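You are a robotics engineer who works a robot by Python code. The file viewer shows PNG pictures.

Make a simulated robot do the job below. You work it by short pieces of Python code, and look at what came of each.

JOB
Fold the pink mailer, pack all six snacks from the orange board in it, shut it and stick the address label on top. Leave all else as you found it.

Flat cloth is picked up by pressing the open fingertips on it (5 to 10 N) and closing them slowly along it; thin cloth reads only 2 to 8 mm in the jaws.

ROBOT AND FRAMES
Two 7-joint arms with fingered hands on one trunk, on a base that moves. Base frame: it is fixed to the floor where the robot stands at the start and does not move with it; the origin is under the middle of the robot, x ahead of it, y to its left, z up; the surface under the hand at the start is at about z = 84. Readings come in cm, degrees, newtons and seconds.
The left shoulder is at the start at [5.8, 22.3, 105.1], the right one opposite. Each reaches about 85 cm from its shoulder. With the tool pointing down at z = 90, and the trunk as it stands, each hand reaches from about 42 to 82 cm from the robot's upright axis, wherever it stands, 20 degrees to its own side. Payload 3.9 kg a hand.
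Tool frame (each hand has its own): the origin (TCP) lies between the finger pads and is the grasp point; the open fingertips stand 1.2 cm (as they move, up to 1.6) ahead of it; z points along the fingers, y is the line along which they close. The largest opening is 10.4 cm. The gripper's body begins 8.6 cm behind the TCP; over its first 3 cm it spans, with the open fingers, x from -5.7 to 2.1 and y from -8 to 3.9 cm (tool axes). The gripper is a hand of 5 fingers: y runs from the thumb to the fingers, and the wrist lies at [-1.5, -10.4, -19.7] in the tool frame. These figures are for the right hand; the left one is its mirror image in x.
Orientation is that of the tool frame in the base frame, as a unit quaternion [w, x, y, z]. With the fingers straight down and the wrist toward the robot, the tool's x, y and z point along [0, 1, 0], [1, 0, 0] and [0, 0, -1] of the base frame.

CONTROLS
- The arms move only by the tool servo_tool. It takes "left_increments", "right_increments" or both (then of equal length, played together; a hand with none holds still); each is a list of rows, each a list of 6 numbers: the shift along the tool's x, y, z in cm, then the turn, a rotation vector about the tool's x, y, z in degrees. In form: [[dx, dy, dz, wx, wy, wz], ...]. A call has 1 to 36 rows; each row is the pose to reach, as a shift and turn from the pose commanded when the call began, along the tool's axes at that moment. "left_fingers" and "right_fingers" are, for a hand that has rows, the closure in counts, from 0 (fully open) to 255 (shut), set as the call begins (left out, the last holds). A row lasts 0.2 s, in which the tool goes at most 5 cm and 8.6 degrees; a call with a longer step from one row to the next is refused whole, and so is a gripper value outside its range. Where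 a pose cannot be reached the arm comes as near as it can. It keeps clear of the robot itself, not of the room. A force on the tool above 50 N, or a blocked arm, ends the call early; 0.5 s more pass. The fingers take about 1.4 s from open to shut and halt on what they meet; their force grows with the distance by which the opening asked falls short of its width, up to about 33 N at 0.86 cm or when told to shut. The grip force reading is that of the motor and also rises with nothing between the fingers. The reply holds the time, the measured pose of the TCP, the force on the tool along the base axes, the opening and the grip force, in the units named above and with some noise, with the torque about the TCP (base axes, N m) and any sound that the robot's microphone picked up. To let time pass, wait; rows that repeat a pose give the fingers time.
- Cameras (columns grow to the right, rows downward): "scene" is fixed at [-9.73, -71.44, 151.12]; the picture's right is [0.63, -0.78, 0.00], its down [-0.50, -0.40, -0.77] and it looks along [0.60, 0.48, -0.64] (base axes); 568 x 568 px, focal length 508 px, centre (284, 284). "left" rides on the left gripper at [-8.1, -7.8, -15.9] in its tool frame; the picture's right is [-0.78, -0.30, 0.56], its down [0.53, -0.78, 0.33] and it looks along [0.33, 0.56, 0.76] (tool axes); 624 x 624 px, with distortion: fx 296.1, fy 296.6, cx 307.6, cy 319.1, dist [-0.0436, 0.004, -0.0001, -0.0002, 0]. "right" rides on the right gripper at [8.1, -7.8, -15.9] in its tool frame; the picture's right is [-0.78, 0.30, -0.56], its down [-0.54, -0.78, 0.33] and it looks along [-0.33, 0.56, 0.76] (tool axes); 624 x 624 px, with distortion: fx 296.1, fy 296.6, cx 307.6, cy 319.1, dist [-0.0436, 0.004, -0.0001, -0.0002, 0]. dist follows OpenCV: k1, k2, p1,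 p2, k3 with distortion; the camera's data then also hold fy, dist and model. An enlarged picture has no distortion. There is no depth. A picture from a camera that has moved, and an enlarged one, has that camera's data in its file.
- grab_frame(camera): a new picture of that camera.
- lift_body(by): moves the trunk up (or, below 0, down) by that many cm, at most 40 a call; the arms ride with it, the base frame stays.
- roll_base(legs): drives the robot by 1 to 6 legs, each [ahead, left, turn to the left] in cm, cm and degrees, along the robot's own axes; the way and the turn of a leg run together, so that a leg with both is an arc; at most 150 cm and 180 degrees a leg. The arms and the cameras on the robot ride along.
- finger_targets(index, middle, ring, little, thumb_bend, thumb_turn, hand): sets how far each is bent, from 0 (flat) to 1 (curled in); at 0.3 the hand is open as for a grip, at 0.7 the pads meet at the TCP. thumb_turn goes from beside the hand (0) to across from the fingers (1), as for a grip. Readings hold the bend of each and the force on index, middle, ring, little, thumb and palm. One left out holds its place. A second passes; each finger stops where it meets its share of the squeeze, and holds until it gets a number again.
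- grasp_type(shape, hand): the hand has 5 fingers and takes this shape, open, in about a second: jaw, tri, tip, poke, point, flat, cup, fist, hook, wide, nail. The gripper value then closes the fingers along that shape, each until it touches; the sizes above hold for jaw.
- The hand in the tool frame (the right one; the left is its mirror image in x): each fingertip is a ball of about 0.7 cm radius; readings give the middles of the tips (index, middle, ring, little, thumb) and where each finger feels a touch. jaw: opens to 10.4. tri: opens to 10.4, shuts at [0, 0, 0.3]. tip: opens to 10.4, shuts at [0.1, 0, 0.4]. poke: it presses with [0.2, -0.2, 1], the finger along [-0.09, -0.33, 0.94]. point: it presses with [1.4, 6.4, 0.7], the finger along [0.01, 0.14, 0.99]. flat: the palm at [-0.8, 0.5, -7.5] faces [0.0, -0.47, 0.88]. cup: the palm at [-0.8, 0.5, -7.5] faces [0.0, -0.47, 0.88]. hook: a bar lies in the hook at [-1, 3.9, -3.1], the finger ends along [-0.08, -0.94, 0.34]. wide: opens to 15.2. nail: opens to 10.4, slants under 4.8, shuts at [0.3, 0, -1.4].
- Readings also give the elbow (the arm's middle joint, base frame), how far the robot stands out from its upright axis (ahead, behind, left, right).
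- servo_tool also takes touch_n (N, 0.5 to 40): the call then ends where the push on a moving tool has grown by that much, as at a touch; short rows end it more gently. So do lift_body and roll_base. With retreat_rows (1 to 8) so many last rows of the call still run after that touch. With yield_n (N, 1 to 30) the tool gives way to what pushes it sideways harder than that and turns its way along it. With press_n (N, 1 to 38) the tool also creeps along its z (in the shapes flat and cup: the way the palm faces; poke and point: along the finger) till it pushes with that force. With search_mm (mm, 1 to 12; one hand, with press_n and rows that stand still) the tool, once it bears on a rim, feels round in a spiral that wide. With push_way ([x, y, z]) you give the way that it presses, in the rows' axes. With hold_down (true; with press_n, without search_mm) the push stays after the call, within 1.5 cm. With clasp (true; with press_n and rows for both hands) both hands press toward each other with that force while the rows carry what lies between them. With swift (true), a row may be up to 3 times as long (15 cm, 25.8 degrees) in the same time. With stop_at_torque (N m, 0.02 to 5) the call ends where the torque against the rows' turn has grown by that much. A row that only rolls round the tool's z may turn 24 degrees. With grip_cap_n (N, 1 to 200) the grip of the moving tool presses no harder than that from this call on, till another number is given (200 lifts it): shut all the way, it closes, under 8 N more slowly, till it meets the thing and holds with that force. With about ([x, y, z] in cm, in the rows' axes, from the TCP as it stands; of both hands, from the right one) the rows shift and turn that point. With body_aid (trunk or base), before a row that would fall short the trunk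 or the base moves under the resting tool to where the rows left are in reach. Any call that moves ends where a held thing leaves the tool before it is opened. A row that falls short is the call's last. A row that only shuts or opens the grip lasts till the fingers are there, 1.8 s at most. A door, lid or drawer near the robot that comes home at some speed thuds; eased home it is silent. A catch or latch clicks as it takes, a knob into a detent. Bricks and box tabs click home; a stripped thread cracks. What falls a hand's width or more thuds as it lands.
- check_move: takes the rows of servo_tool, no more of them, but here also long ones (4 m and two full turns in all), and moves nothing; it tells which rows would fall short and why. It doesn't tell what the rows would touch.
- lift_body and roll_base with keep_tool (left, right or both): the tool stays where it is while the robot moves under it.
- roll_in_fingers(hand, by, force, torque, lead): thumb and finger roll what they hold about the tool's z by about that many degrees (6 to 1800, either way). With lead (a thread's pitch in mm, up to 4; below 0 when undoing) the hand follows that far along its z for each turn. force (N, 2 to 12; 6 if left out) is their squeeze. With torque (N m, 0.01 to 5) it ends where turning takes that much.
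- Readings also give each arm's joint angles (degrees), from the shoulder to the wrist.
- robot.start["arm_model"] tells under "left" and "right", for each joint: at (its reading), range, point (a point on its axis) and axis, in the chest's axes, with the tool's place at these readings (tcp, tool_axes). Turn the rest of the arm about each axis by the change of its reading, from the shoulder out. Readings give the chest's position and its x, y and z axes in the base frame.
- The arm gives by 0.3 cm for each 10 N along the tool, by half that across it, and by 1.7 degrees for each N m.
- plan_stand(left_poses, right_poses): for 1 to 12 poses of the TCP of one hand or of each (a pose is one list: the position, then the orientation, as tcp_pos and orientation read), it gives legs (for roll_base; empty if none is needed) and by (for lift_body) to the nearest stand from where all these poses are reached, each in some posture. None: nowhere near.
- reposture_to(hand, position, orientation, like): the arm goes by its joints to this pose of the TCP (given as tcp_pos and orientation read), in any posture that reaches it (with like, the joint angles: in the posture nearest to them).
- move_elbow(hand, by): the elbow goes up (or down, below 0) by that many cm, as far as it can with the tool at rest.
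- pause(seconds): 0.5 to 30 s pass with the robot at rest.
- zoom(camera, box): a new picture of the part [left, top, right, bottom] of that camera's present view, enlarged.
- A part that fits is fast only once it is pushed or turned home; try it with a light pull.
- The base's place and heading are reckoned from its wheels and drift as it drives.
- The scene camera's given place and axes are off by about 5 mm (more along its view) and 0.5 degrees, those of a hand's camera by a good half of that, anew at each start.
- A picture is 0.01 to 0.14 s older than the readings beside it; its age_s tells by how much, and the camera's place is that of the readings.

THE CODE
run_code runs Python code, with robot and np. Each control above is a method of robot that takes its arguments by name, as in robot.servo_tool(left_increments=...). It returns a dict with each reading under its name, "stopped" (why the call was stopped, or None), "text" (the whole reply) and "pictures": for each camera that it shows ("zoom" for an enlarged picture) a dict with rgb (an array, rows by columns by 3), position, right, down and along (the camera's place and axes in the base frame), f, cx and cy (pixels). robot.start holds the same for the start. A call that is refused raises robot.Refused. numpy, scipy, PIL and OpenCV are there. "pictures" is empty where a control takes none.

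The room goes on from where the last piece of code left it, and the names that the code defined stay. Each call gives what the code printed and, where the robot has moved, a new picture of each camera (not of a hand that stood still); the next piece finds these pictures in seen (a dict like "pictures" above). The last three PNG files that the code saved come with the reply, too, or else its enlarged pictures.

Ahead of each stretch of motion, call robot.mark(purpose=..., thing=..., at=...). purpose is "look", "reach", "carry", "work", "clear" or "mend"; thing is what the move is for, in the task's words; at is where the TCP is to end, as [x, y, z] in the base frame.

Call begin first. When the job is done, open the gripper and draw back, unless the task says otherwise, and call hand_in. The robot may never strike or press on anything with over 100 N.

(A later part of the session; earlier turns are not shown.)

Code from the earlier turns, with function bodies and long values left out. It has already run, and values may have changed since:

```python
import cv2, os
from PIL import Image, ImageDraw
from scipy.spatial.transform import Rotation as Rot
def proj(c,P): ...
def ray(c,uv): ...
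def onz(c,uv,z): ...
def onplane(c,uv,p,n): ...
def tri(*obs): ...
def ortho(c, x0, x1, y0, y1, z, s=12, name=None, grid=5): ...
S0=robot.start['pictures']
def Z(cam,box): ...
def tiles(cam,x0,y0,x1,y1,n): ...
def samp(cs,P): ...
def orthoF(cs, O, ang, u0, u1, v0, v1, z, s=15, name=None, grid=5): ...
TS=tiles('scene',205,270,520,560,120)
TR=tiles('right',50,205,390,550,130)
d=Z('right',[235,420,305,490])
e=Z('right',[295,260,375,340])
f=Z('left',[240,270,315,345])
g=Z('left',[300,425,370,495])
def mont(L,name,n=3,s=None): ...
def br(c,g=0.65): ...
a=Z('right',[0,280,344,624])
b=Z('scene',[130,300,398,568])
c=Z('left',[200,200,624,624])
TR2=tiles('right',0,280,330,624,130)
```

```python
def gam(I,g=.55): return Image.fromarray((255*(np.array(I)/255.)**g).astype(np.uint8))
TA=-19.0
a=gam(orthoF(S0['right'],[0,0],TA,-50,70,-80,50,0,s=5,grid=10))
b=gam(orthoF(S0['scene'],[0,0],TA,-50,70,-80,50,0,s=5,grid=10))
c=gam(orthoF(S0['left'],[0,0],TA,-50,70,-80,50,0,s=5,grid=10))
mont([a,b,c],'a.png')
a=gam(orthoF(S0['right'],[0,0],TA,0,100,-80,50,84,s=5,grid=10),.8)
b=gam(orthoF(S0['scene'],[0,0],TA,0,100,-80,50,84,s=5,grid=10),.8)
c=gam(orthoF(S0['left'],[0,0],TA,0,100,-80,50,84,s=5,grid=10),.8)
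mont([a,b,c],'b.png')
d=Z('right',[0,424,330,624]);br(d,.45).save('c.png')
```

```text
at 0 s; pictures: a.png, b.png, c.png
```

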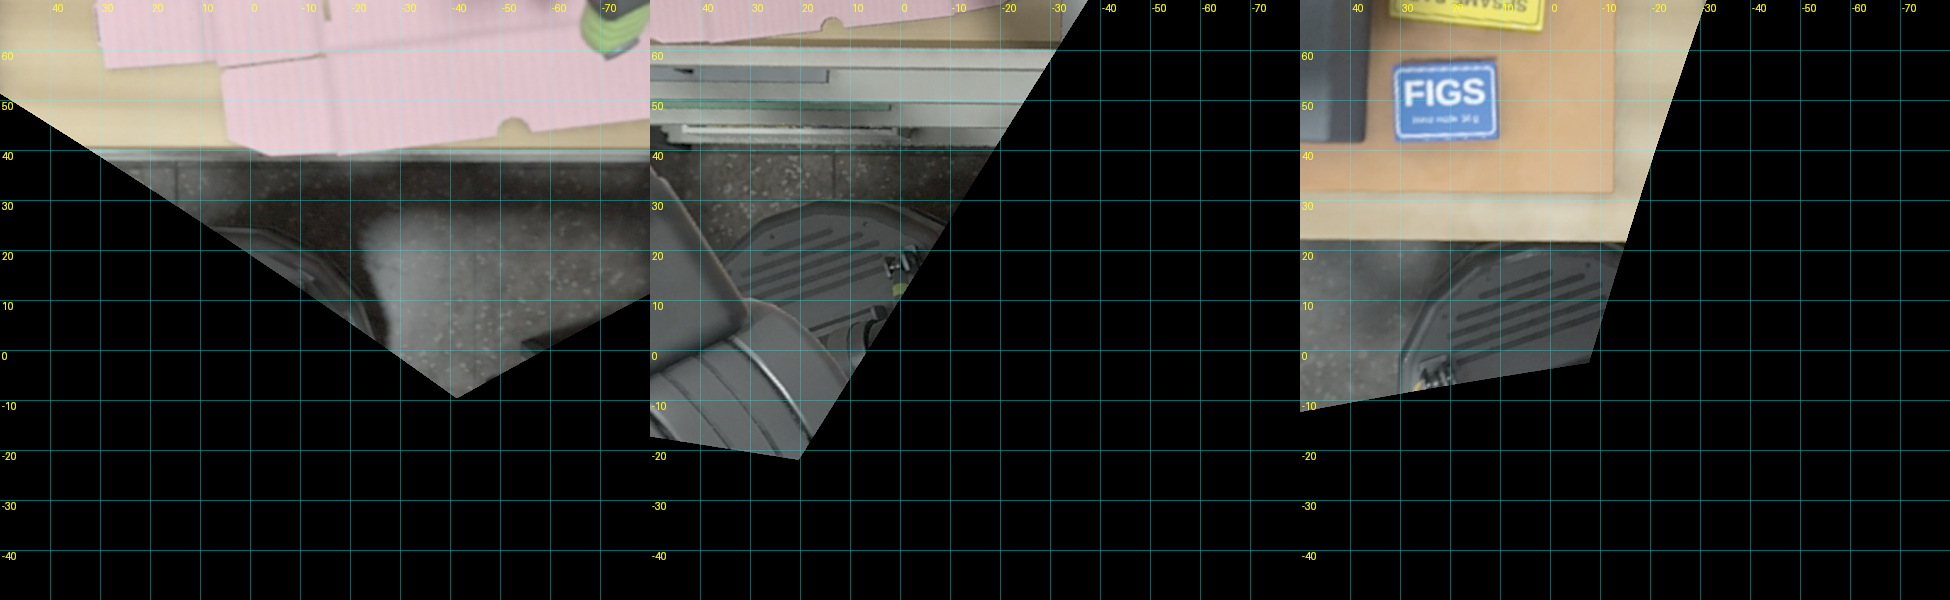

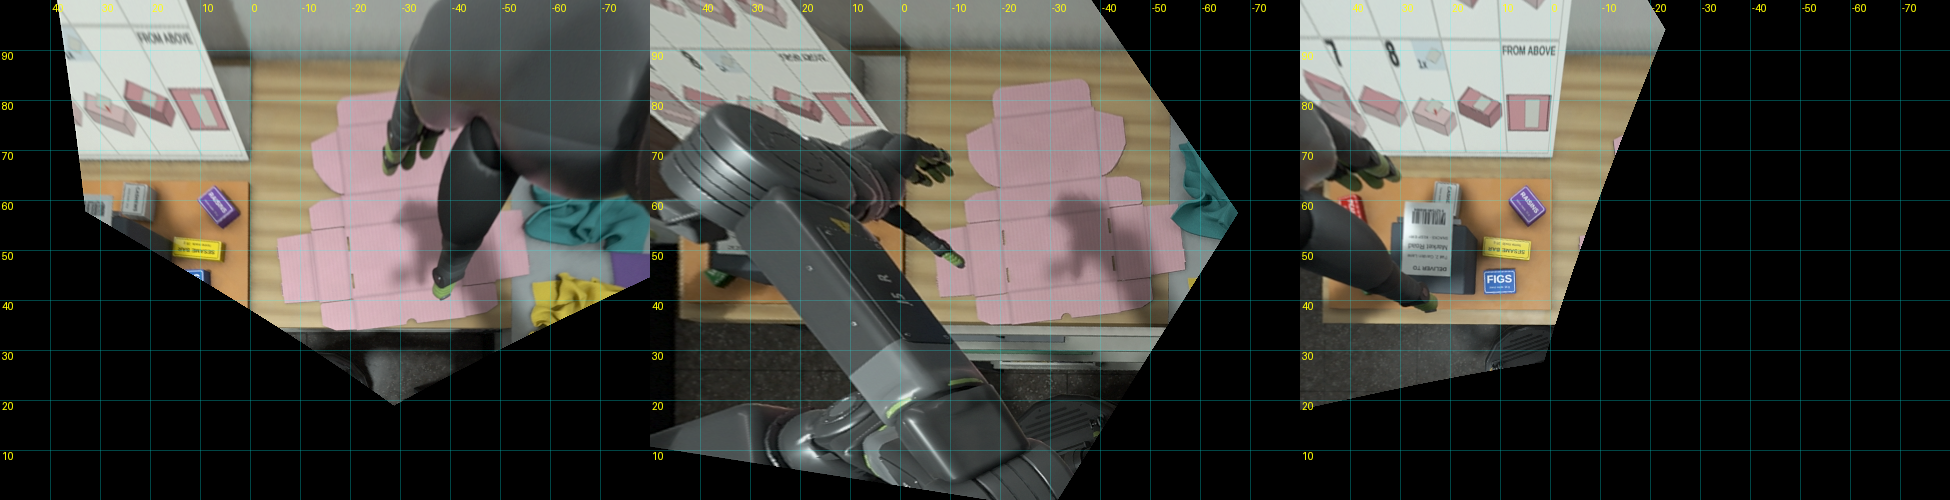

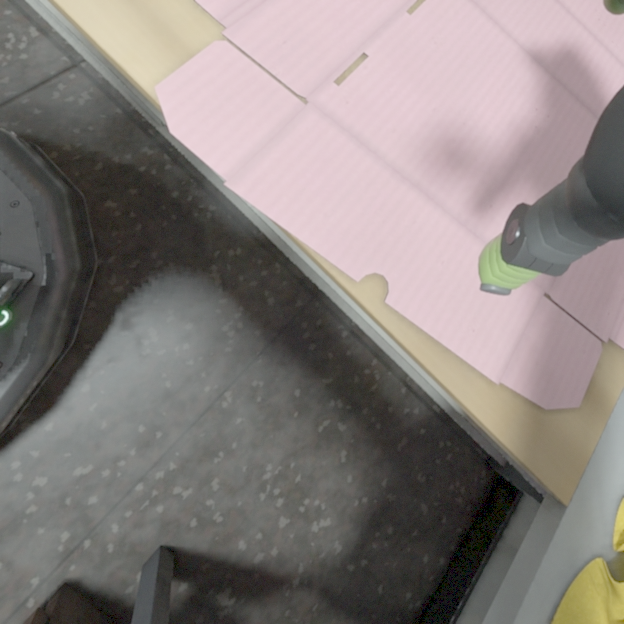

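```python
def Rz(a): 
    a=np.radians(a);return np.array([[np.cos(a),-np.sin(a),0],[np.sin(a),np.cos(a),0],[0,0,1]])
RT=Rz(TA)
def toT(p): return np.asarray(p,float)@RT
def frT(p): return np.asarray(p,float)@RT.T
for uv in [(65,583),(160,548),(25,620),(120,620)]:
    print(uv,[toT(onz(d,uv,z)) for z in (0,20,45)])
e=Z('right',[0,524,100,624]);br(e,.4).save('a.png')
AM=robot.start['arm_model']
def fk(hand,q,full=False):
    m=AM[hand];R=np.eye(3);t=np.zeros(3);pts=[];axs=[]
    for i in range(7):
        p=np.array(m['point'][i]);a=np.array(m['axis'][i]);a=a/np.linalg.norm(a)
        pts.append(R@p+t);axs.append(R@a)
        Ri=Rot.from_rotvec(a*np.radians(q[i]-m['at'][i])).as_matrix()
        t=R@(p-Ri@p)+t;R=R@Ri
    P=R@np.array(m['tcp'])+t;O=R@np.array(m['tool_axes']).T
    return (P,O,np.array(pts),np.array(axs)) if full else (P,O)
def ik(hand,P,O,q0,it=60):
    q=np.array(q0,float);rg=np.array(AM[hand]['range']);lo=rg[:,0]+1;hi=rg[:,1]-1
    for k in range(it):
        p,o,pts,axs=fk(hand,q,True)
        e=np.r_[P-p,20*Rot.from_matrix(O@o.T).as_rotvec()]
        if np.linalg.norm(e)<.02:break
        J=np.vstack([np.cross(axs,p-pts).T,20*axs.T]);w=np.ones(7)
        for _ in range(3):
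            Jw=J*w;dq=np.degrees(Jw.T@np.linalg.solve(Jw@Jw.T+1.0*np.eye(6),e))
            bad=((q<=lo)&(dq<0))|((q>=hi)&(dq>0))
            if not bad.any():break
            w[bad]=0
        dq*=min(1,15/max(1e-9,np.abs(dq).max()));q=np.clip(q+dq,lo,hi)
    return q,np.linalg.norm(e)
st=robot.start
print(fk('left',st['left_joint angles'],True)[2],fk('right',st['right_joint angles'],True)[2])
def quat(R):
    x,y,z,w=Rot.from_matrix(R).as_quat();return [w,x,y,z]
def qR(q): return Rot.from_quat([q[1],q[2],q[3],q[0]]).as_matrix()
R0=qR([0,.7071,.7071,0])
for x in (70,80,86,92,100):
    print(x,robot.plan_stand(right_poses=[[x,-20,86]+quat(R0)])['text'])
```

```text
(65, 583) [array([ -6.14, -47.21,   0.  ]), array([  0.07, -43.26,  20.  ]), array([  7.84, -38.32,  45.  ])]
(160, 548) [array([  1.47, -54.29,   0.  ]), array([  6.43, -49.18,  20.  ]), array([ 12.64, -42.79,  45.  ])]
(25, 620) [array([-10.37, -46.64,   0.  ]), array([ -3.46, -42.78,  20.  ]), array([  5.17, -37.96,  45.  ])]
(120, 620) [array([ -5.73, -56.78,   0.  ]), array([  0.42, -51.26,  20.  ]), array([  8.1 , -44.36,  45.  ])]
[[ 3.94 15.53  0.03]
 [ 3.95 22.48  0.02]
 [13.12 24.62  2.82]
 [34.59 27.94 10.43]
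 [35.03 19.6  15.72]
 [32.05  1.67 25.32]
 [36.04  1.67 21.54]] [[  3.94 -15.18   0.08]
 [  3.93 -22.13   0.09]
 [ -1.79 -29.39   3.43]
 [-13.7  -46.88  12.49]
 [ -4.81 -46.16  16.76]
 [ 14.2  -41.42  23.02]
 [ 18.19 -41.43  19.25]]
70 legs: []
by: -10.0
80 legs: [[7.5, 0.0, 0.0], [0.0, 0.0, 15.0]]
by: 0.0
86 legs: [[7.5, 0.0, 0.0], [0.0, 0.0, 30.0]]
by: -10.0
92 legs: [[15.0, 15.0, 0.0], [0.0, 0.0, 30.0]]
by: -10.0
100 legs: [[82.5, 52.5, 0.0]]
by: 0.0
at 0 s; pictures: scene, a.png
```

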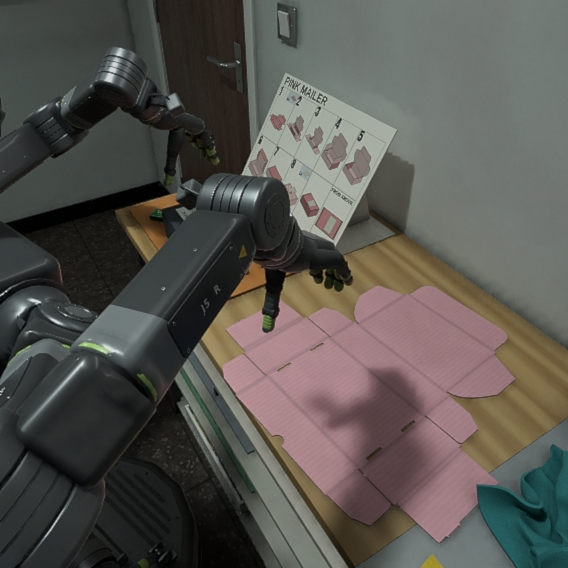

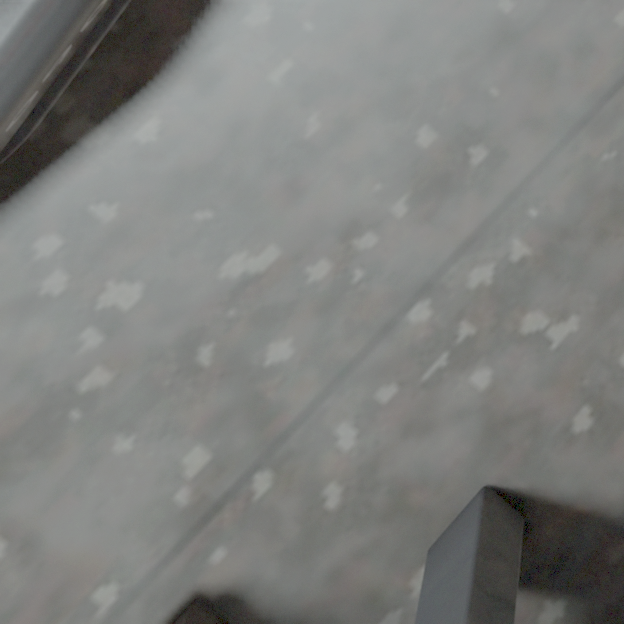

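```python
LAST=dict(robot.start)
def upd(r):
    for k,v in r.items():
        if k not in('pictures','text'):LAST[k]=v
    return r
def pose(h): return np.array(LAST[h+'_tcp_pos'],float),qR(LAST[h+'_orientation'])
def leg_to(pT,head):
    x,y,th=LAST['robot x, y, heading'];p=frT([pT[0],pT[1],0])
    d=(Rz(th).T@(p-np.array([x,y,0])))[:2];t=np.radians(head-th)
    V=np.eye(2) if abs(t)<1e-3 else np.array([[np.sin(t)/t,-(1-np.cos(t))/t],[(1-np.cos(t))/t,np.sin(t)/t]])
    a=np.linalg.solve(V,d);return [float(a[0]),float(a[1]),float(head-th)]
L=leg_to([-2,-14],TA);print(L)
robot.mark(purpose='reach',thing='pink mailer',at=[float(v) for v in frT([28,-54,106])])
r=upd(robot.roll_base(legs=[L]));print(r['text'])
r=upd(robot.grasp_type(shape='point',hand='right'));print(r['right_bend'],r['right_fingertips'])
r=upd(robot.finger_targets(index=0.0,hand='right'));print(r['right_bend'],r['right_fingertips'])
```

```text
[-4.1790137283798465, -13.610792027414988, -19.0]
time: 2.1
left_tcp_pos: [39.16, -28.39, 105.47]
left_orientation: [-0.002, 0.813, 0.583, 0.0]
left_force: [0.4, -0.6, -0.5]
left_moment: [0.01, -0.01, -0.01]
left_finger_gap: 10.38
left_grip_force: 0.0
left_shape: jaw
left_bend: [0.3, 0.3, 0.3, 0.3, 0.3, 0.97]
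left_finger forces: [0.1, 0.0, 0.1, 0.0, 0.0, 0.0]
left_fingertips: [[-0.61, 5.81, 0.34], [1.08, 5.88, 0.36], [2.78, 6.07, -0.05], [4.31, 5.69, -1.96], [-0.04, -5.87, 0.15]]
left_joint angles: [107.0, 12.6, -60.2, 101.1, 63.3, -115.2, 74.7]
left_elbow: [38.3, 1.24, 110.31]
right_tcp_pos: [9.22, -60.57, 106.01]
right_orientation: [-0.001, 0.813, 0.582, 0.001]
right_force: [0.7, -0.1, -0.6]
right_moment: [0.0, 0.01, 0.02]
right_finger_gap: 10.39
right_grip_force: 0.1
right_shape: jaw
right_bend: [0.3, 0.3, 0.3, 0.3, 0.3, 0.97]
right_finger forces: [0.0, 0.1, 0.0, 0.0, 0.0, 0.0]
right_fingertips: [[0.57, 5.84, 0.28], [-1.13, 5.93, 0.5], [-2.87, 5.84, 0.08], [-4.28, 5.66, -1.88], [-0.06, -5.93, 0.22]]
right_joint angles: [59.8, 132.3, -24.0, 127.2, 122.2, -62.5, 14.9]
right_elbow: [-30.67, -54.31, 120.06]
trunk travel left (down, up): [-17.5, 21.6]
robot x, y, heading: [-6.45, -12.6, -19.0]
stands out: [55.8, 42.4, 34.3, 54.7]
chest position: [-4.61, -13.43, 105.71]
chest axes: [[0.9331, -0.3185, -0.1671], [0.3233, 0.9463, 0.0013], [0.1577, -0.0552, 0.9859]]
[0.29, 0.97, 0.97, 0.96, 0.96, 0.6] [[1.25, 6.35, -0.08], [-0.98, -0.79, -5.19], [-2.55, -1.0, -5.85], [-3.66, -1.06, -6.11], [1.79, 3.26, -2.64]]
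[0.0, 1.0, 1.0, 1.0, 0.99, 0.87] [[1.24, 9.58, -2.47], [-0.9, -0.71, -5.83], [-2.52, -1.05, -6.21], [-3.71, -1.06, -6.59], [1.83, 3.13, -2.66]]
at 6 s; pictures: scene, right, left
```

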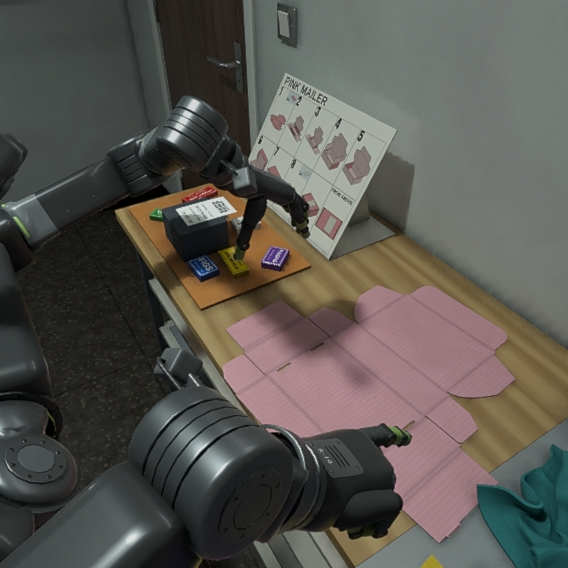

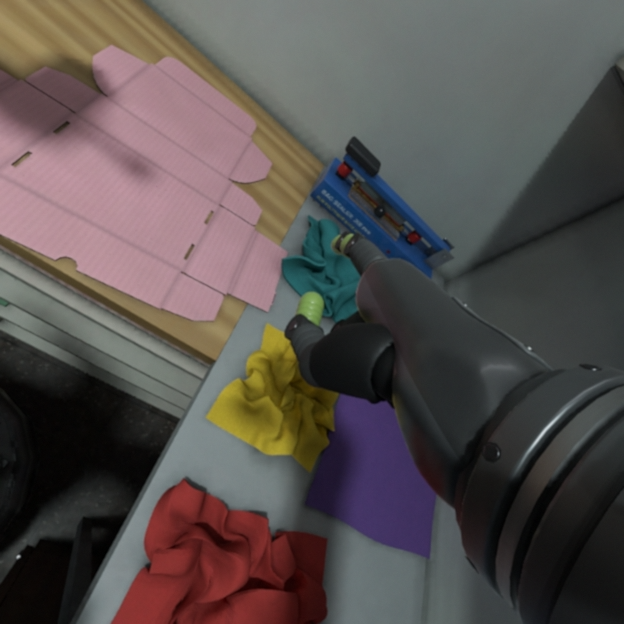

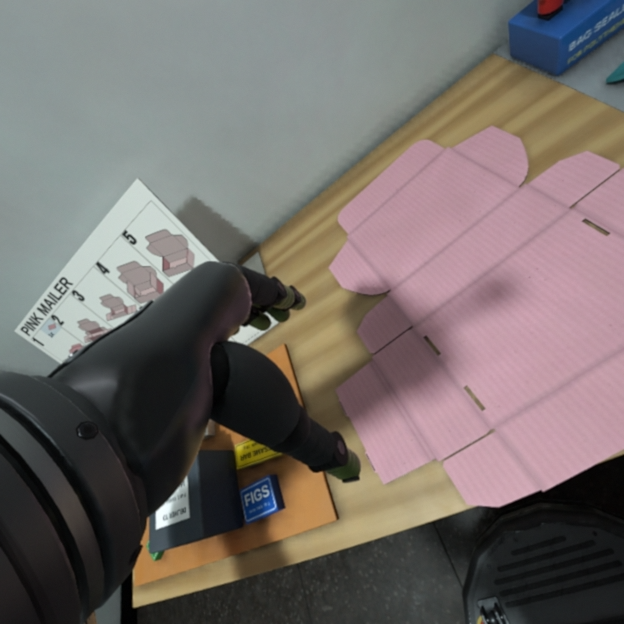

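```python
S1=dict(seen)
a=gam(orthoF(S1['right'],[0,0],TA,-20,100,-110,0,84,s=6,grid=10),.8)
b=gam(orthoF(S1['right'],[0,0],TA,-40,80,-110,0,0,s=6,grid=10),.45)
mont([a,b],'a.png')
TR1=tiles('right',0,30,290,330,130); TL1=tiles('left',320,110,624,510,140)
a=orthoF(TR1,[0,0],TA,30,86,-58,-2,84,s=16,grid=5);b=orthoF(TL1,[0,0],TA,30,86,-58,-2,84,s=16,grid=5)
mont([a,b],'b.png')
zh=Z('scene',[290,390,440,540]); zh2=Z('right',[270,210,420,400]); zsn=Z('scene',[130,170,320,320])
mont([br(zh),br(zh2),br(zsn)],'c.png')
```

```text
at 6 s; pictures: a.png, b.png, c.png
```

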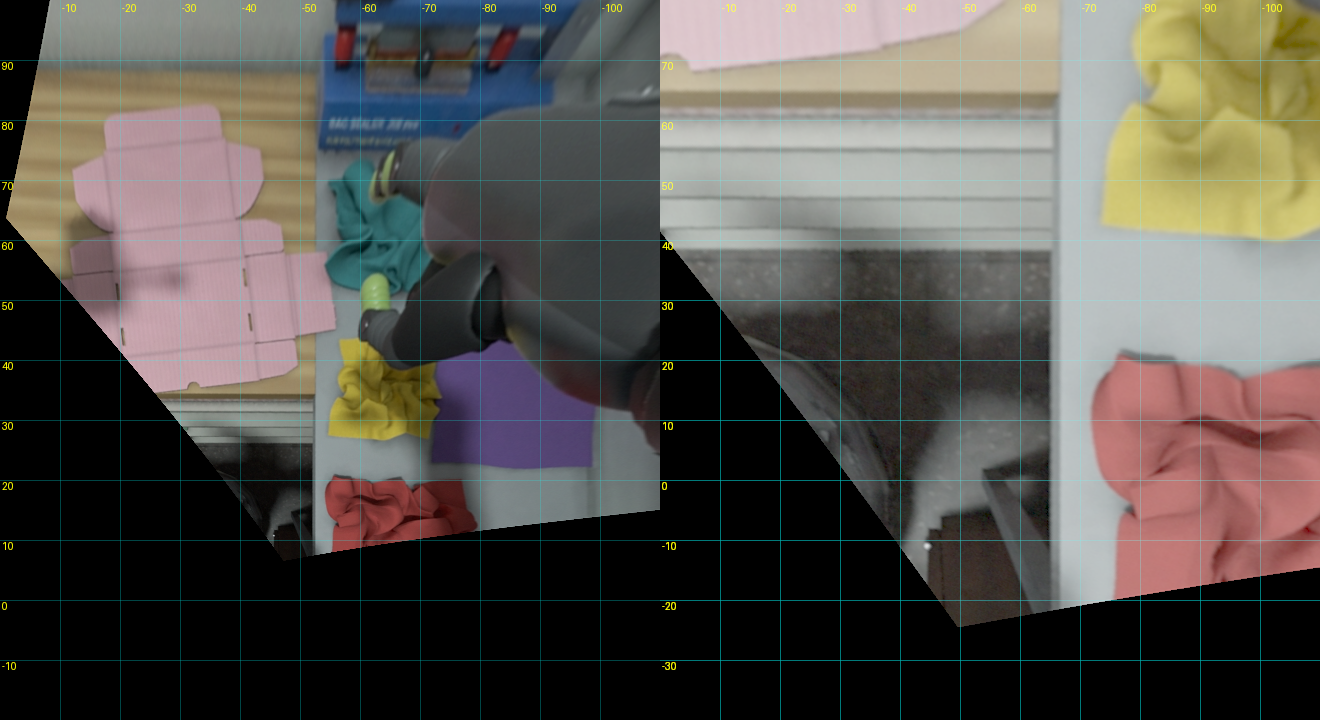

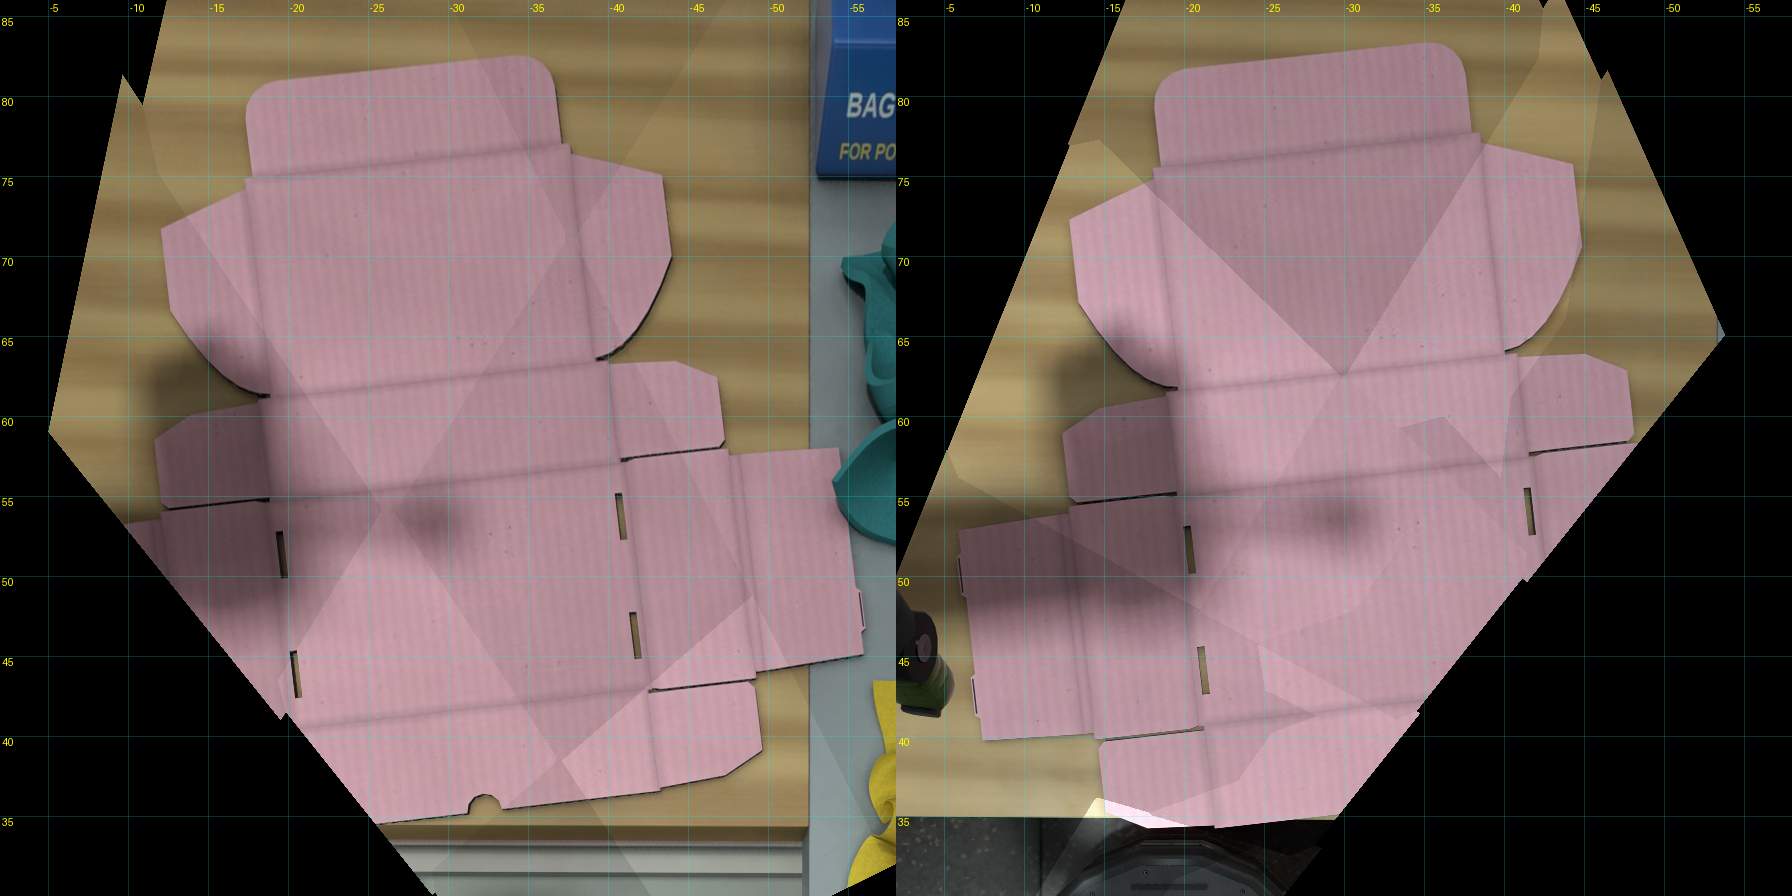

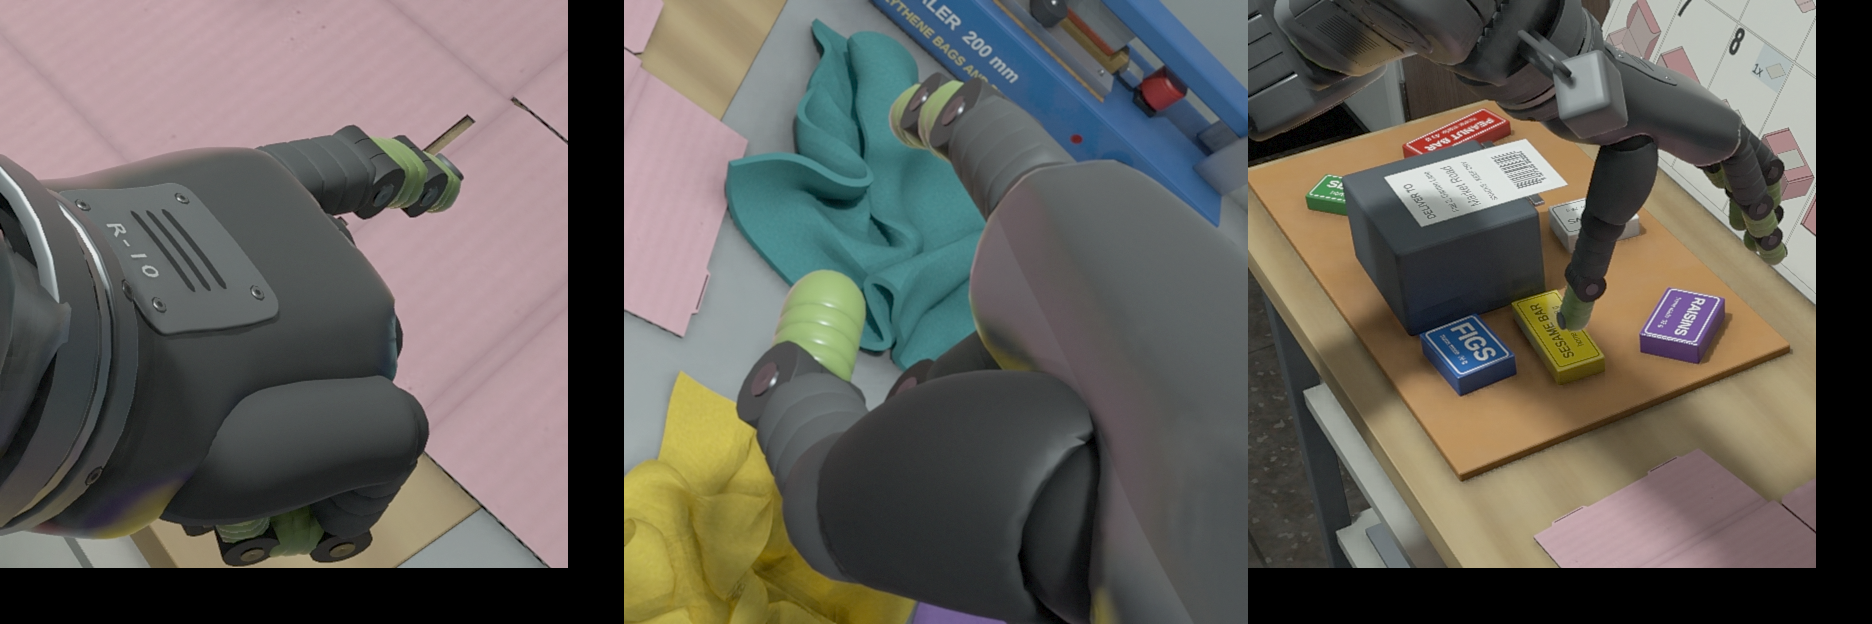

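```python
from scipy.interpolate import PchipInterpolator
from scipy.spatial.transform import RotationSpline, Slerp
P,O=pose('right')
for uv in [(332,107),(297,101)]:
    print('pin',O.T@(onplane(zh2,uv,P+O@np.array([2.05,0,0]),O[:,0])-P))
for uv in [(383,196),(430,193)]:
    print('pin',O.T@(onplane(zh,uv,P+O@np.array([.4,0,0]),O[:,0])-P))
def poseT(h):
    P,O=pose(h);return toT(P),RT.T@O
def tipT(h,i=0):
    P,O=poseT(h);return P+O@np.array(LAST[h+'_fingertips'][i])
FA=np.radians(45.)
def RF(az,el,roll=0):
    # tool axes in T for a straight index: heading az, slope el (down), roll (clockwise seen from behind)
    a,e=np.radians([az,el]);f=np.array([np.cos(e)*np.cos(a),np.cos(e)*np.sin(a),-np.sin(e)])
    x=np.array([-np.sin(a),np.cos(a),0]);n=np.cross(f,x)
    Rr=Rot.from_rotvec(f*np.radians(roll)).as_matrix();x=Rr@x;n=Rr@n
    c,s=np.cos(FA),np.sin(FA)
    return np.stack([x,c*f+s*n,s*f-c*n],1)
def chestT():
    return toT(LAST['chest position']),RT.T@np.array(LAST['chest axes']).T
def ikT(h,P,O,q0=None,shift=(0,0,0)):
    c,C=chestT();c=c+np.array(shift)
    q,e=ik(h,C.T@(P-c),C.T@O,LAST[h+'_joint angles'] if q0 is None else q0)
    pts=fk(h,q,True)[2]@C.T+c
    return q,e,pts[3],pts[5]
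print(chestT(),tipT('right'),tipT('left'))
print(robot.check_move(right_increments=[[0,10,10,0,0,0]]))
```

```text
pin [ 2.05  7.78 -4.27]
pin [ 2.05  9.42 -2.57]
pin [ 0.4   7.71 -4.43]
pin [ 0.4   9.49 -3.09]
(array([  0.  , -14.23, 105.71]), array([[ 0.99, -0.  ,  0.17],
       [ 0.  ,  1.  , -0.  ],
       [-0.17,  0.  ,  0.99]])) [ 38.04 -52.91 108.74] [ 52.04 -14.76 105.3 ]
{'stopped': None, 'text': 'every row is in reach\nright fingertips at the last pose, as now bent (base frame): [[28.1, -65.7, 98.7], [17.7, -64.3, 102.0], [16.9, -65.7, 102.4], [16.5, -66.9, 102.8], [22.1, -63.0, 98.8]]', 'every row is in reach': '', 'right fingertips at the last pose, as now bent (base frame)': [[28.1, -65.7, 98.7], [17.7, -64.3, 102.0], [16.9, -65.7, 102.4], [16.5, -66.9, 102.8], [22.1, -63.0, 98.8]], 'pictures': {}}
at 6 s; pictures: scene
```

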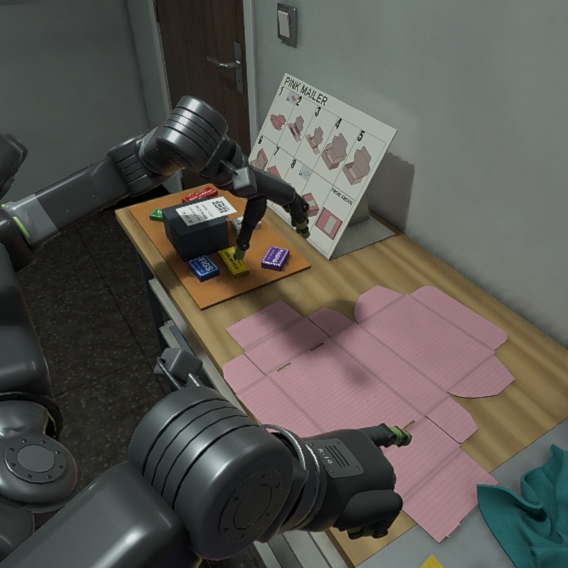

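```python
TIP={'right':np.array([1.24,9.55,-2.6]),'left':np.array([-1.24,9.55,-2.6])}
def FP(h,p,az,el,roll=0,off=None):
    return (np.array(p,float),RF(az,el,roll),TIP[h] if off is None else np.array(off,float))
def TP(p,O): return (np.array(p,float),O,np.zeros(3))
def dense(h,W,start=None,lin=False):
    # W: waypoints (point, axes, offset of the point in the tool); returns a fine path of TCP poses
    P0,O0=poseT(h) if start is None else start
    off=W[-1][2]
    pts=[P0+O0@off]+[p+O@(off-o) for p,O,o in W];Rs=[O0]+[w[1] for w in W]
    pts=np.array(pts);RR=Rot.from_matrix(np.array(Rs))
    d=np.maximum(np.linalg.norm(np.diff(pts,axis=0),axis=1),np.degrees((RR[:-1].inv()*RR[1:]).magnitude())*.3)+1e-3
    t=np.r_[0,np.cumsum(d)];tt=np.linspace(0,t[-1],600)
    if lin or len(t)==2:
        p=np.stack([np.interp(tt,t,pts[:,k]) for k in range(3)],1);R=Slerp(t,RR)(tt)
    else:
        p=PchipInterpolator(t,pts)(tt)
        Q=RR.as_quat()
        for i in range(1,len(Q)):
            if Q[i]@Q[i-1]<0:Q[i]*=-1
        R=Rot.from_quat(PchipInterpolator(t,Q)(tt))
    return p-R.apply(off),R,p
def cost(D,v,w):
    P,R,p=D
    c=np.maximum(np.maximum(np.linalg.norm(np.diff(P,axis=0),axis=1)/4.6,np.linalg.norm(np.diff(p,axis=0),axis=1)/v),np.degrees((R[:-1].inv()*R[1:]).magnitude())/w)
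    return np.r_[0,np.cumsum(c+1e-9)]
def plan(right=None,left=None,v=4.0,w=7.8,lin=False,ease=True,n=None,start={}):
    Ds={h:dense(h,W,start.get(h),lin) for h,W in(('right',right),('left',left)) if W}
    Cs={h:cost(D,v,w) for h,D in Ds.items()}
    tot=max(c[-1] for c in Cs.values())
    N=n or max(1,int(np.ceil(tot+(1.4 if ease and tot>1.5 else 0))))
    sp=np.ones(N)
    if ease and N>=4: sp[0]=.6;sp[-1]=.35;sp[-2]=.7
    fr=np.cumsum(sp)/sp.sum();out={}
    for h,(P,R,p) in Ds.items():
        c=Cs[h];idx=np.interp(fr*c[-1],c,np.arange(600));i0=np.clip(idx.astype(int),0,598);f=idx-i0
        Pp=P[i0]*(1-f[:,None])+P[i0+1]*f[:,None];Rr=Slerp(np.arange(600),R)(np.clip(idx,0,599))
        out[h]=[(Pp[k],Rr[k].as_matrix()) for k in range(N)]
    return out
def torows(h,L,start=None):
    P0,O0=poseT(h) if start is None else start
    return [[round(float(x),3) for x in np.r_[O0.T@(P-P0),np.degrees(Rot.from_matrix(O0.T@O).as_rotvec())]] for P,O in L]
def sim(pl,shift=(0,0,0),q0={},every=4):
    out={}
    for h,L in pl.items():
        q=q0.get(h)
        for k,(P,O) in enumerate(L):
            q,e,el,wr=ikT(h,P,O,q,shift)
            if k%every==0 or k==len(L)-1 or e>.3:print(h,k,q.round(0),'err %.1f'%e,'elbow',el.round(0),'wrist',wr.round(0))
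        out[h]=q
    return out
def chk(pl):
    r=robot.check_move(**{h+'_increments':torows(h,L) for h,L in pl.items()});print(len(list(pl.values())[0]),'rows:','\n'.join(l for l in r['text'].split('\n') if 'fingertips at' not in l));return r
def show(r,hs=('right','left')):
    print('t',r['time'],'stopped:',r['stopped'],[ (k,v) for k,v in r.items() if 'sound' in k or 'heard' in k])
    for h in hs:
        print(h,'tcpT',poseT(h)[0],'indexT',tipT(h),'F_T',toT(r[h+'_force']),'ff',r[h+'_finger forces'],'gap',r[h+'_finger_gap'],'\n   q',r[h+'_joint angles'],'elbowT',toT(r[h+'_elbow']))
    known=('time','left_','right_','trunk','robot x','stands','chest')
    for l in r['text'].split('\n'):
        if not l.startswith(known) or 'touch' in l or 'mean' in l:print('  |',l)
def run(pl,mark=None,hold=0,pre=0,quiet=False,start={},**kw):
    if mark:
        h=mark[2] if len(mark)>2 else list(pl)[0]
        robot.mark(purpose=mark[0],thing=mark[1],at=[round(float(x),1) for x in frT(pl[h][-1][0])])
    a={}
    for h,L in pl.items():
        rows=torows(h,L,start.get(h));a[h+'_increments']=[[0]*6]*pre+rows+[rows[-1]]*hold
    r=upd(robot.servo_tool(**a,**kw))
    if not quiet:show(r,tuple(pl))
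    return r
BOX={'c':np.array([48.8,-30.8,84.2]),'a':7.0}
def B(u,v,h,box=None):
    b=box or BOX;return b['c']+Rz(b['a'])@np.array([u,v,h])
plA=plan(right=[FP('right',B(9,-7,9),50,66),FP('right',B(11.9,-5,1.6),62,70)],left=[FP('left',B(1.5,8,8),-25,66),FP('left',B(1.5,8,1.6),-28,70)])
qq=sim(plA);chk(plA)
```

```text
right 0 [ 54. 129. -19. 125. 122. -63.  14.] err 0.0 elbow [ -9. -62. 121.] wrist [ 20. -55. 126.]
right 4 [  1. 126.  17. 105. 127. -62.  -5.] err 0.0 elbow [  9. -63. 124.] wrist [ 37. -53. 124.]
right 8 [-38. 142.  35.  77. 137. -64. -36.] err 0.0 elbow [ 25. -56. 122.] wrist [ 53. -48. 116.]
right 11 [-55. 146.  49.  64. 130. -68. -45.] err 0.0 elbow [ 30. -53. 116.] wrist [ 59. -45. 110.]
left 0 [ 107.   12.  -61.  101.   66. -114.   74.] err 0.0 elbow [ 36.  14. 111.] wrist [ 36. -13. 125.]
left 4 [ 101.   11.  -61.  102.   73. -111.   66.] err 0.0 elbow [ 36.  13. 107.] wrist [ 37. -14. 121.]
left 8 [  93.   11.  -66.  100.   74. -106.   57.] err 0.0 elbow [ 36.  13. 102.] wrist [ 40. -15. 114.]
left 11 [  89.   11.  -69.   99.   72. -103.   53.] err 0.0 elbow [ 36.  13. 100.] wrist [ 41. -15. 110.]
12 rows: every row is in reach
at 6 s; pictures: scene
```

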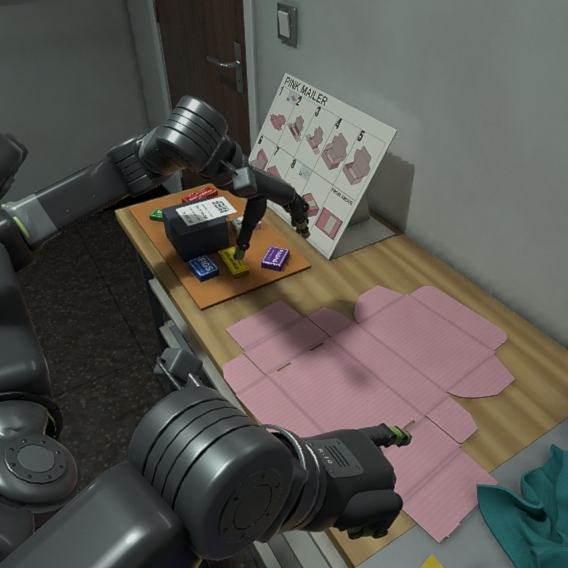

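```python
rng=np.random.default_rng(0)
def sols(h,P,O,n=60,shift=(0,0,0)):
    rg=np.array(AM[h]['range']);out=[]
    for k in range(n):
        q,e,el,wr=ikT(h,P,O,rng.uniform(rg[:,0],rg[:,1]),shift)
        if e<.1:out.append((q,el,wr,np.minimum(q-rg[:,0],rg[:,1]-q).min()))
    return sorted(out,key=lambda s:s[1][2])
def tcp(w): return w[0]-w[1]@w[2],w[1]
def psols(h,w,n=50,shift=(0,0,0)):
    for q,el,wr,m in sols(h,*tcp(w),n,shift):print(q.round(0),'elbow',el.round(0),'wrist',wr.round(0),'margin %.0f'%m)
print('R above');psols('right',FP('right',B(10.5,-6,8),55,68))
BOX1={'c':np.array([38.9,-27.3,84.2]),'a':0.0}
print('L lifter');psols('left',FP('left',B(-10.5,7,-1.6,BOX1),-45,0,-80))
print('L lifter palm down');psols('left',FP('left',B(-10.5,7,-1.6,BOX1),-40,0,-30))
```

```text
R above
[  84.   34.  -35.   71. -114.  114.  149.] elbow [ 31. -54.  99.] wrist [ 55. -47. 116.] margin 1
[  84.   34.  -35.   71. -114.  114.  149.] elbow [ 31. -54.  99.] wrist [ 55. -47. 116.] margin 1
[  84.   35.  -37.   71.   67. -113.  -30.] elbow [ 31. -54.  99.] wrist [ 55. -47. 116.] margin 2
[  91.   40.  -52.   71.   79. -105.  -28.] elbow [ 30. -56. 102.] wrist [ 55. -47. 116.] margin 10
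[ 94.  42. -59.  71. -97. 102. 153.] elbow [ 30. -57. 104.] wrist [ 55. -47. 116.] margin 13
[ 98. -20.  66.  71. 114. 114.  82.] elbow [ 35. -27. 105.] wrist [ 55. -47. 116.] margin 1
[ 98. -20.  67.  71. 114. 114.  82.] elbow [ 35. -27. 105.] wrist [ 55. -47. 116.] margin 1
[101. -21.  72.  71. 109. 111.  81.] elbow [ 35. -26. 107.] wrist [ 55. -47. 116.] margin 2
[103. -22.  75.  71. 106. 109.  80.] elbow [ 35. -26. 107.] wrist [ 55. -47. 116.] margin 1
[103. -22.  76.  71. 106. 109.  80.] elbow [ 35. -26. 108.] wrist [ 55. -47. 116.] margin 1
[-65. 135.  83.  71. -74.  85. 151.] elbow [ 28. -58. 111.] wrist [ 55. -47. 116.] margin 1
[-62. 135.  79.  71. 108. -83. -29.] elbow [ 28. -58. 112.] wrist [ 55. -47. 116.] margin 4
[ 123.   44. -112.   71.  115.  -79.  -31.] elbow [ 27. -58. 115.] wrist [ 55. -47. 116.] margin 35
[-55. 137.  66.  71. -64.  78. 149.] elbow [ 27. -57. 115.] wrist [ 55. -47. 116.] margin 10
[ 126.   43. -117.   71.  118.  -77.  -32.] elbow [ 27. -57. 116.] wrist [ 55. -47. 116.] margin 30
[-48. 140.  52.  71. -54.  73. 145.] elbow [ 27. -56. 118.] wrist [ 55. -47. 116.] margin 7
[-47. 141.  50.  71. -52.  72. 144.] elbow [ 27. -56. 118.] wrist [ 55. -47. 116.] margin 6
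[ 129.  -18.  123.   71. -110.  -82.  -99.] elbow [ 32. -28. 120.] wrist [ 55. -47. 116.] margin 5
[ 136.   37. -138.   71.  134.  -69.  -38.] elbow [ 27. -55. 120.] wrist [ 55. -47. 116.] margin 9
[ 138.   35. -142.   71.  137.  -67.  -40.] elbow [ 27. -54. 121.] wrist [ 55. -47. 116.] margin 5
[-41. 146.  36.  71. -40.  66. 139.] elbow [ 27. -54. 121.] wrist [ 55. -47. 116.] margin 1
[-41. 146.  36.  71. 140. -66. -42.] elbow [ 27. -54. 121.] wrist [ 55. -47. 116.] margin 1
[-41. 146.  36.  71. -40.  66. 138.] elbow [ 27. -54. 121.] wrist [ 55. -47. 116.] margin 1
[-41. 146.  36.  71. 140. -66. -42.] elbow [ 27. -54. 121.] wrist [ 55. -47. 116.] margin 1
[-41. 146.  35.  71. -40.  66. 138.] elbow [ 27. -54. 121.] wrist [ 55. -47. 116.] margin 1
[-41. 146.  35.  71. 140. -66. -42.] elbow [ 27. -54. 121.] wrist [ 55. -47. 116.] margin 1
[ 139.   33. -146.   71.  -38.   65.  138.] elbow [ 27. -53. 122.] wrist [ 55. -47. 116.] margin 1
[137. -11. 140.  71.  54.  73.  86.] elbow [ 31. -31. 124.] wrist [ 55. -47. 116.] margin 7
[138. -10. 142.  71.  52.  71.  87.] elbow [ 30. -32. 124.] wrist [ 55. -47. 116.] margin 5
[ 139.   -9.  144.   71. -131.  -70.  -92.] elbow [ 30. -32. 124.] wrist [ 55. -47. 116.] margin 3
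L lifter
[ -4.  35. -65. 134. 118.  19. -37.] elbow [-2. 26. 78.] wrist [ 9. -3. 80.] margin 10
[-17.  28. -51. 134. 157.   9. -82.] elbow [-8. 22. 78.] wrist [ 9. -3. 80.] margin 7
[  6.  38. -75. 134. -68. -27. 153.] elbow [ 3. 27. 78.] wrist [ 9. -3. 80.] margin 10
[-20.  26. -48. 134.   2.  -8.  72.] elbow [-10.  21.  78.] wrist [ 9. -3. 80.] margin 10
[-20.  26. -48. 134.   3.  -8.  70.] elbow [-10.  21.  78.] wrist [ 9. -3. 80.] margin 10
[ -22.   24.  -46.  134. -162.    8. -125.] elbow [-11.  20.  78.] wrist [ 9. -3. 80.] margin 2
[ 13.  39. -82. 134. 110.  32. -23.] elbow [ 6. 27. 78.] wrist [ 9. -3. 80.] margin 10
[ -23.   23.  -44.  134. -148.    9. -140.] elbow [-12.  19.  78.] wrist [ 9. -3. 80.] margin 10
[ -25.   21.  -42.  134. -137.   11. -152.] elbow [-13.  19.  79.] wrist [ 9. -3. 80.] margin 10
[-27.  19. -40. 134.  50. -13.  19.] elbow [-14.  18.  79.] wrist [ 9. -3. 80.] margin 10
[-28.  17. -39. 134.  55. -15.  14.] elbow [-14.  17.  79.] wrist [ 9. -3. 80.] margin 10
[ -29.   16.  -38.  134. -122.   16. -170.] elbow [-15.  16.  79.] wrist [ 9. -3. 80.] margin 2
[ -30.   16.  -37.  134. -121.   17. -171.] elbow [-15.  16.  79.] wrist [ 9. -3. 80.] margin 1
[ -30.   16.  -37.  134. -121.   17. -171.] elbow [-15.  16.  79.] wrist [ 9. -3. 80.] margin 1
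[ -30.   16.  -37.  134. -121.   17. -171.] elbow [-15.  16.  79.] wrist [ 9. -3. 80.] margin 1
[-31.  13. -35. 134.  63. -19.   4.] elbow [-16.  15.  80.] wrist [ 9. -3. 80.] margin 10
[  35.   38. -105.  134.  109.   50.  -14.] elbow [15. 27. 80.] wrist [ 9. -3. 80.] margin 10
[  37.   37. -107.  134.  109.   52.  -13.] elbow [16. 27. 81.] wrist [ 9. -3. 80.] margin 10
[  44.   35. -114.  134.  110.   58.  -10.] elbow [19. 26. 82.] wrist [ 9. -3. 80.] margin 10
[  47.   34. -118.  134.  -70.  -61.  171.] elbow [20. 25. 82.] wrist [ 9. -3. 80.] margin 1
[  52.   32. -123.  134.  111.   65.   -7.] elbow [22. 24. 83.] wrist [ 9. -3. 80.] margin 10
[-43.  -9. -22. 134.  71. -44. -16.] elbow [-21.   2.  84.] wrist [ 9. -3. 80.] margin 10
[ -48.  -22.  -15.  134. -110.   58.  158.] elbow [-21.  -4.  87.] wrist [ 9. -3. 80.] margin 1
[ -48.  -22.  -15.  134. -110.   58.  158.] elbow [-21.  -5.  87.] wrist [ 9. -3. 80.] margin 1
[-48. -22. -15. 134.  70. -58. -22.] elbow [-21.  -5.  87.] wrist [ 9. -3. 80.] margin 1
[-48. -22. -15. 134.  70. -58. -22.] elbow [-21.  -5.  87.] wrist [ 9. -3. 80.] margin 1
[-48. -22. -15. 134.  70. -58. -22.] elbow [-21.  -5.  87.] wrist [ 9. -3. 80.] margin 1
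[-48. -22. -15. 134.  70. -58. -22.] elbow [-21.  -5.  87.] wrist [ 9. -3. 80.] margin 1
[-48. -22. -15. 134.  70. -58. -22.] elbow [-21.  -5.  87.] wrist [ 9. -3. 80.] margin 1
L lifter palm down
[ -7.  34. -60. 134. 123.  26. -91.] elbow [-3. 25. 78.] wrist [ 9. -2. 79.] margin 10
[-13.  31. -54. 134. -50. -21.  79.] elbow [-6. 24. 78.] wrist [ 9. -2. 79.] margin 10
[ -23.   23.  -44.  134.  159.   13. -136.] elbow [-11.  20.  78.] wrist [ 9. -2. 79.] margin 5
[-24.  22. -42. 134. -11. -12.  34.] elbow [-12.  19.  79.] wrist [ 9. -2. 79.] margin 10
[-25.  21. -41. 134.  -7. -12.  29.] elbow [-13.  19.  79.] wrist [ 9. -2. 79.] margin 10
[-29.  16. -36. 134.  21. -13.  -2.] elbow [-15.  16.  79.] wrist [ 9. -2. 79.] margin 10
[-32.  11. -33. 134.  40. -16. -24.] elbow [-17.  14.  80.] wrist [ 9. -2. 79.] margin 10
[-33.  10. -32. 134.  43. -17. -27.] elbow [-17.  13.  80.] wrist [ 9. -2. 79.] margin 10
[  50.   34. -120.  134.  -63.  -71.  121.] elbow [21. 25. 83.] wrist [ 9. -2. 79.] margin 10
[  56.   31. -126.  134.  118.   76.  -56.] elbow [24. 24. 84.] wrist [ 9. -2. 79.] margin 10
[-44. -12. -19. 134.  64. -40. -61.] elbow [-21.   0.  85.] wrist [ 9. -2. 79.] margin 10
[  58.   30. -128.  134.  118.   78.  -55.] elbow [25. 23. 85.] wrist [ 9. -2. 79.] margin 10
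[  61.   27. -132.  134.  -61.  -82.  127.] elbow [26. 22. 85.] wrist [ 9. -2. 79.] margin 10
[-46. -19. -16. 134.  65. -46. -66.] elbow [-20.  -3.  86.] wrist [ 9. -2. 79.] margin 4
[-47. -22. -14. 134.  65. -49. -68.] elbow [-20.  -5.  87.] wrist [ 9. -2. 79.] margin 1
[ -47.  -22.  -14.  134. -115.   49.  112.] elbow [-20.  -5.  87.] wrist [ 9. -2. 79.] margin 1
[  67.   22. -138.  134.  121.   89.  -49.] elbow [29. 19. 87.] wrist [ 9. -2. 79.] margin 9
at 6 s; pictures: none, as the robot has not moved
```

```python
def repo(h,w,like,mark):
    P,O=tcp(w);q,e,el,wr=ikT(h,P,O,like)
    robot.mark(purpose=mark[0],thing=mark[1],at=[round(float(x),1) for x in frT(P)])
    r=upd(robot.reposture_to(hand=h,position=[float(x) for x in frT(P)],orientation=[float(x) for x in quat(RT@O)],like=[float(x) for x in q]))
    show(r,(h,));return r
repo('right',FP('right',B(10.5,-6,9),55,68),[115,44,-100,71,108,-85,-30],('reach','pink mailer'))
r=upd(robot.grasp_type(shape='point',hand='left'))
r=upd(robot.finger_targets(index=0.0,hand='left'));print(r['left_fingertips'],r['right_fingertips'])
TIP['left']=np.array(r['left_fingertips'][0]);TIP['right']=np.array(r['right_fingertips'][0])
plA=plan(right=[FP('right',B(11.9,-5,1.9),62,70)],left=[FP('left',B(1.5,8,8),-25,66),FP('left',B(1.5,8,1.9),-28,70)],v=3.5)
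c=chk(plA)
if 'every row' in c['text']: r=run(plA,('reach','pink mailer'))
```

```text
t 9.7 stopped: None []
right tcpT [ 55.3  -44.25  94.81] indexT [ 59.88 -35.51  93.38] F_T [-0.16  0.47 -0.4 ] ff [0.0, 0.0, 0.1, 0.0, 0.0, 0.0] gap 5.07 
   q [118.3, 44.8, -99.1, 71.0, 108.0, -85.6, -28.7] elbowT [ 27.29 -57.96 112.39]
[[-1.17, 8.67, -1.51], [1.0, -0.75, -5.68], [2.49, -1.0, -6.29], [3.73, -0.95, -6.72], [-1.86, 3.13, -2.6]] [[1.24, 9.58, -2.47], [-0.9, -0.71, -5.83], [-2.52, -1.05, -6.21], [-3.71, -1.06, -6.59], [1.83, 3.13, -2.66]]
9 rows: every row is in reach
t 15.8 stopped: None []
right tcpT [ 57.81 -43.49  87.59] indexT [ 61.33 -34.34  85.75] F_T [-0.01  0.63 -0.5 ] ff [0.1, 0.1, 0.1, 0.1, 0.0, 0.0] gap 5.07 
   q [111.5, 40.0, -102.2, 65.7, 106.8, -79.9, -37.5] elbowT [ 29.94 -55.83 109.89]
left tcpT [ 42.32 -17.68  88.34] indexT [ 50.35 -23.38  86.56] F_T [ 0.02  0.85 -0.3 ] ff [0.1, 0.0, 0.0, 0.0, 0.0, 0.0] gap 5.05 
   q [99.0, 12.7, -79.0, 96.1, 80.6, -93.7, 53.8] elbowT [ 35.97  13.78 105.07]
  | left joints allow a turn about the tool's z of: [120.0, -90.0]
  | right joints allow a turn about the tool's z of: [170.0, -40.0]
at 16 s; pictures: scene, right, left
```

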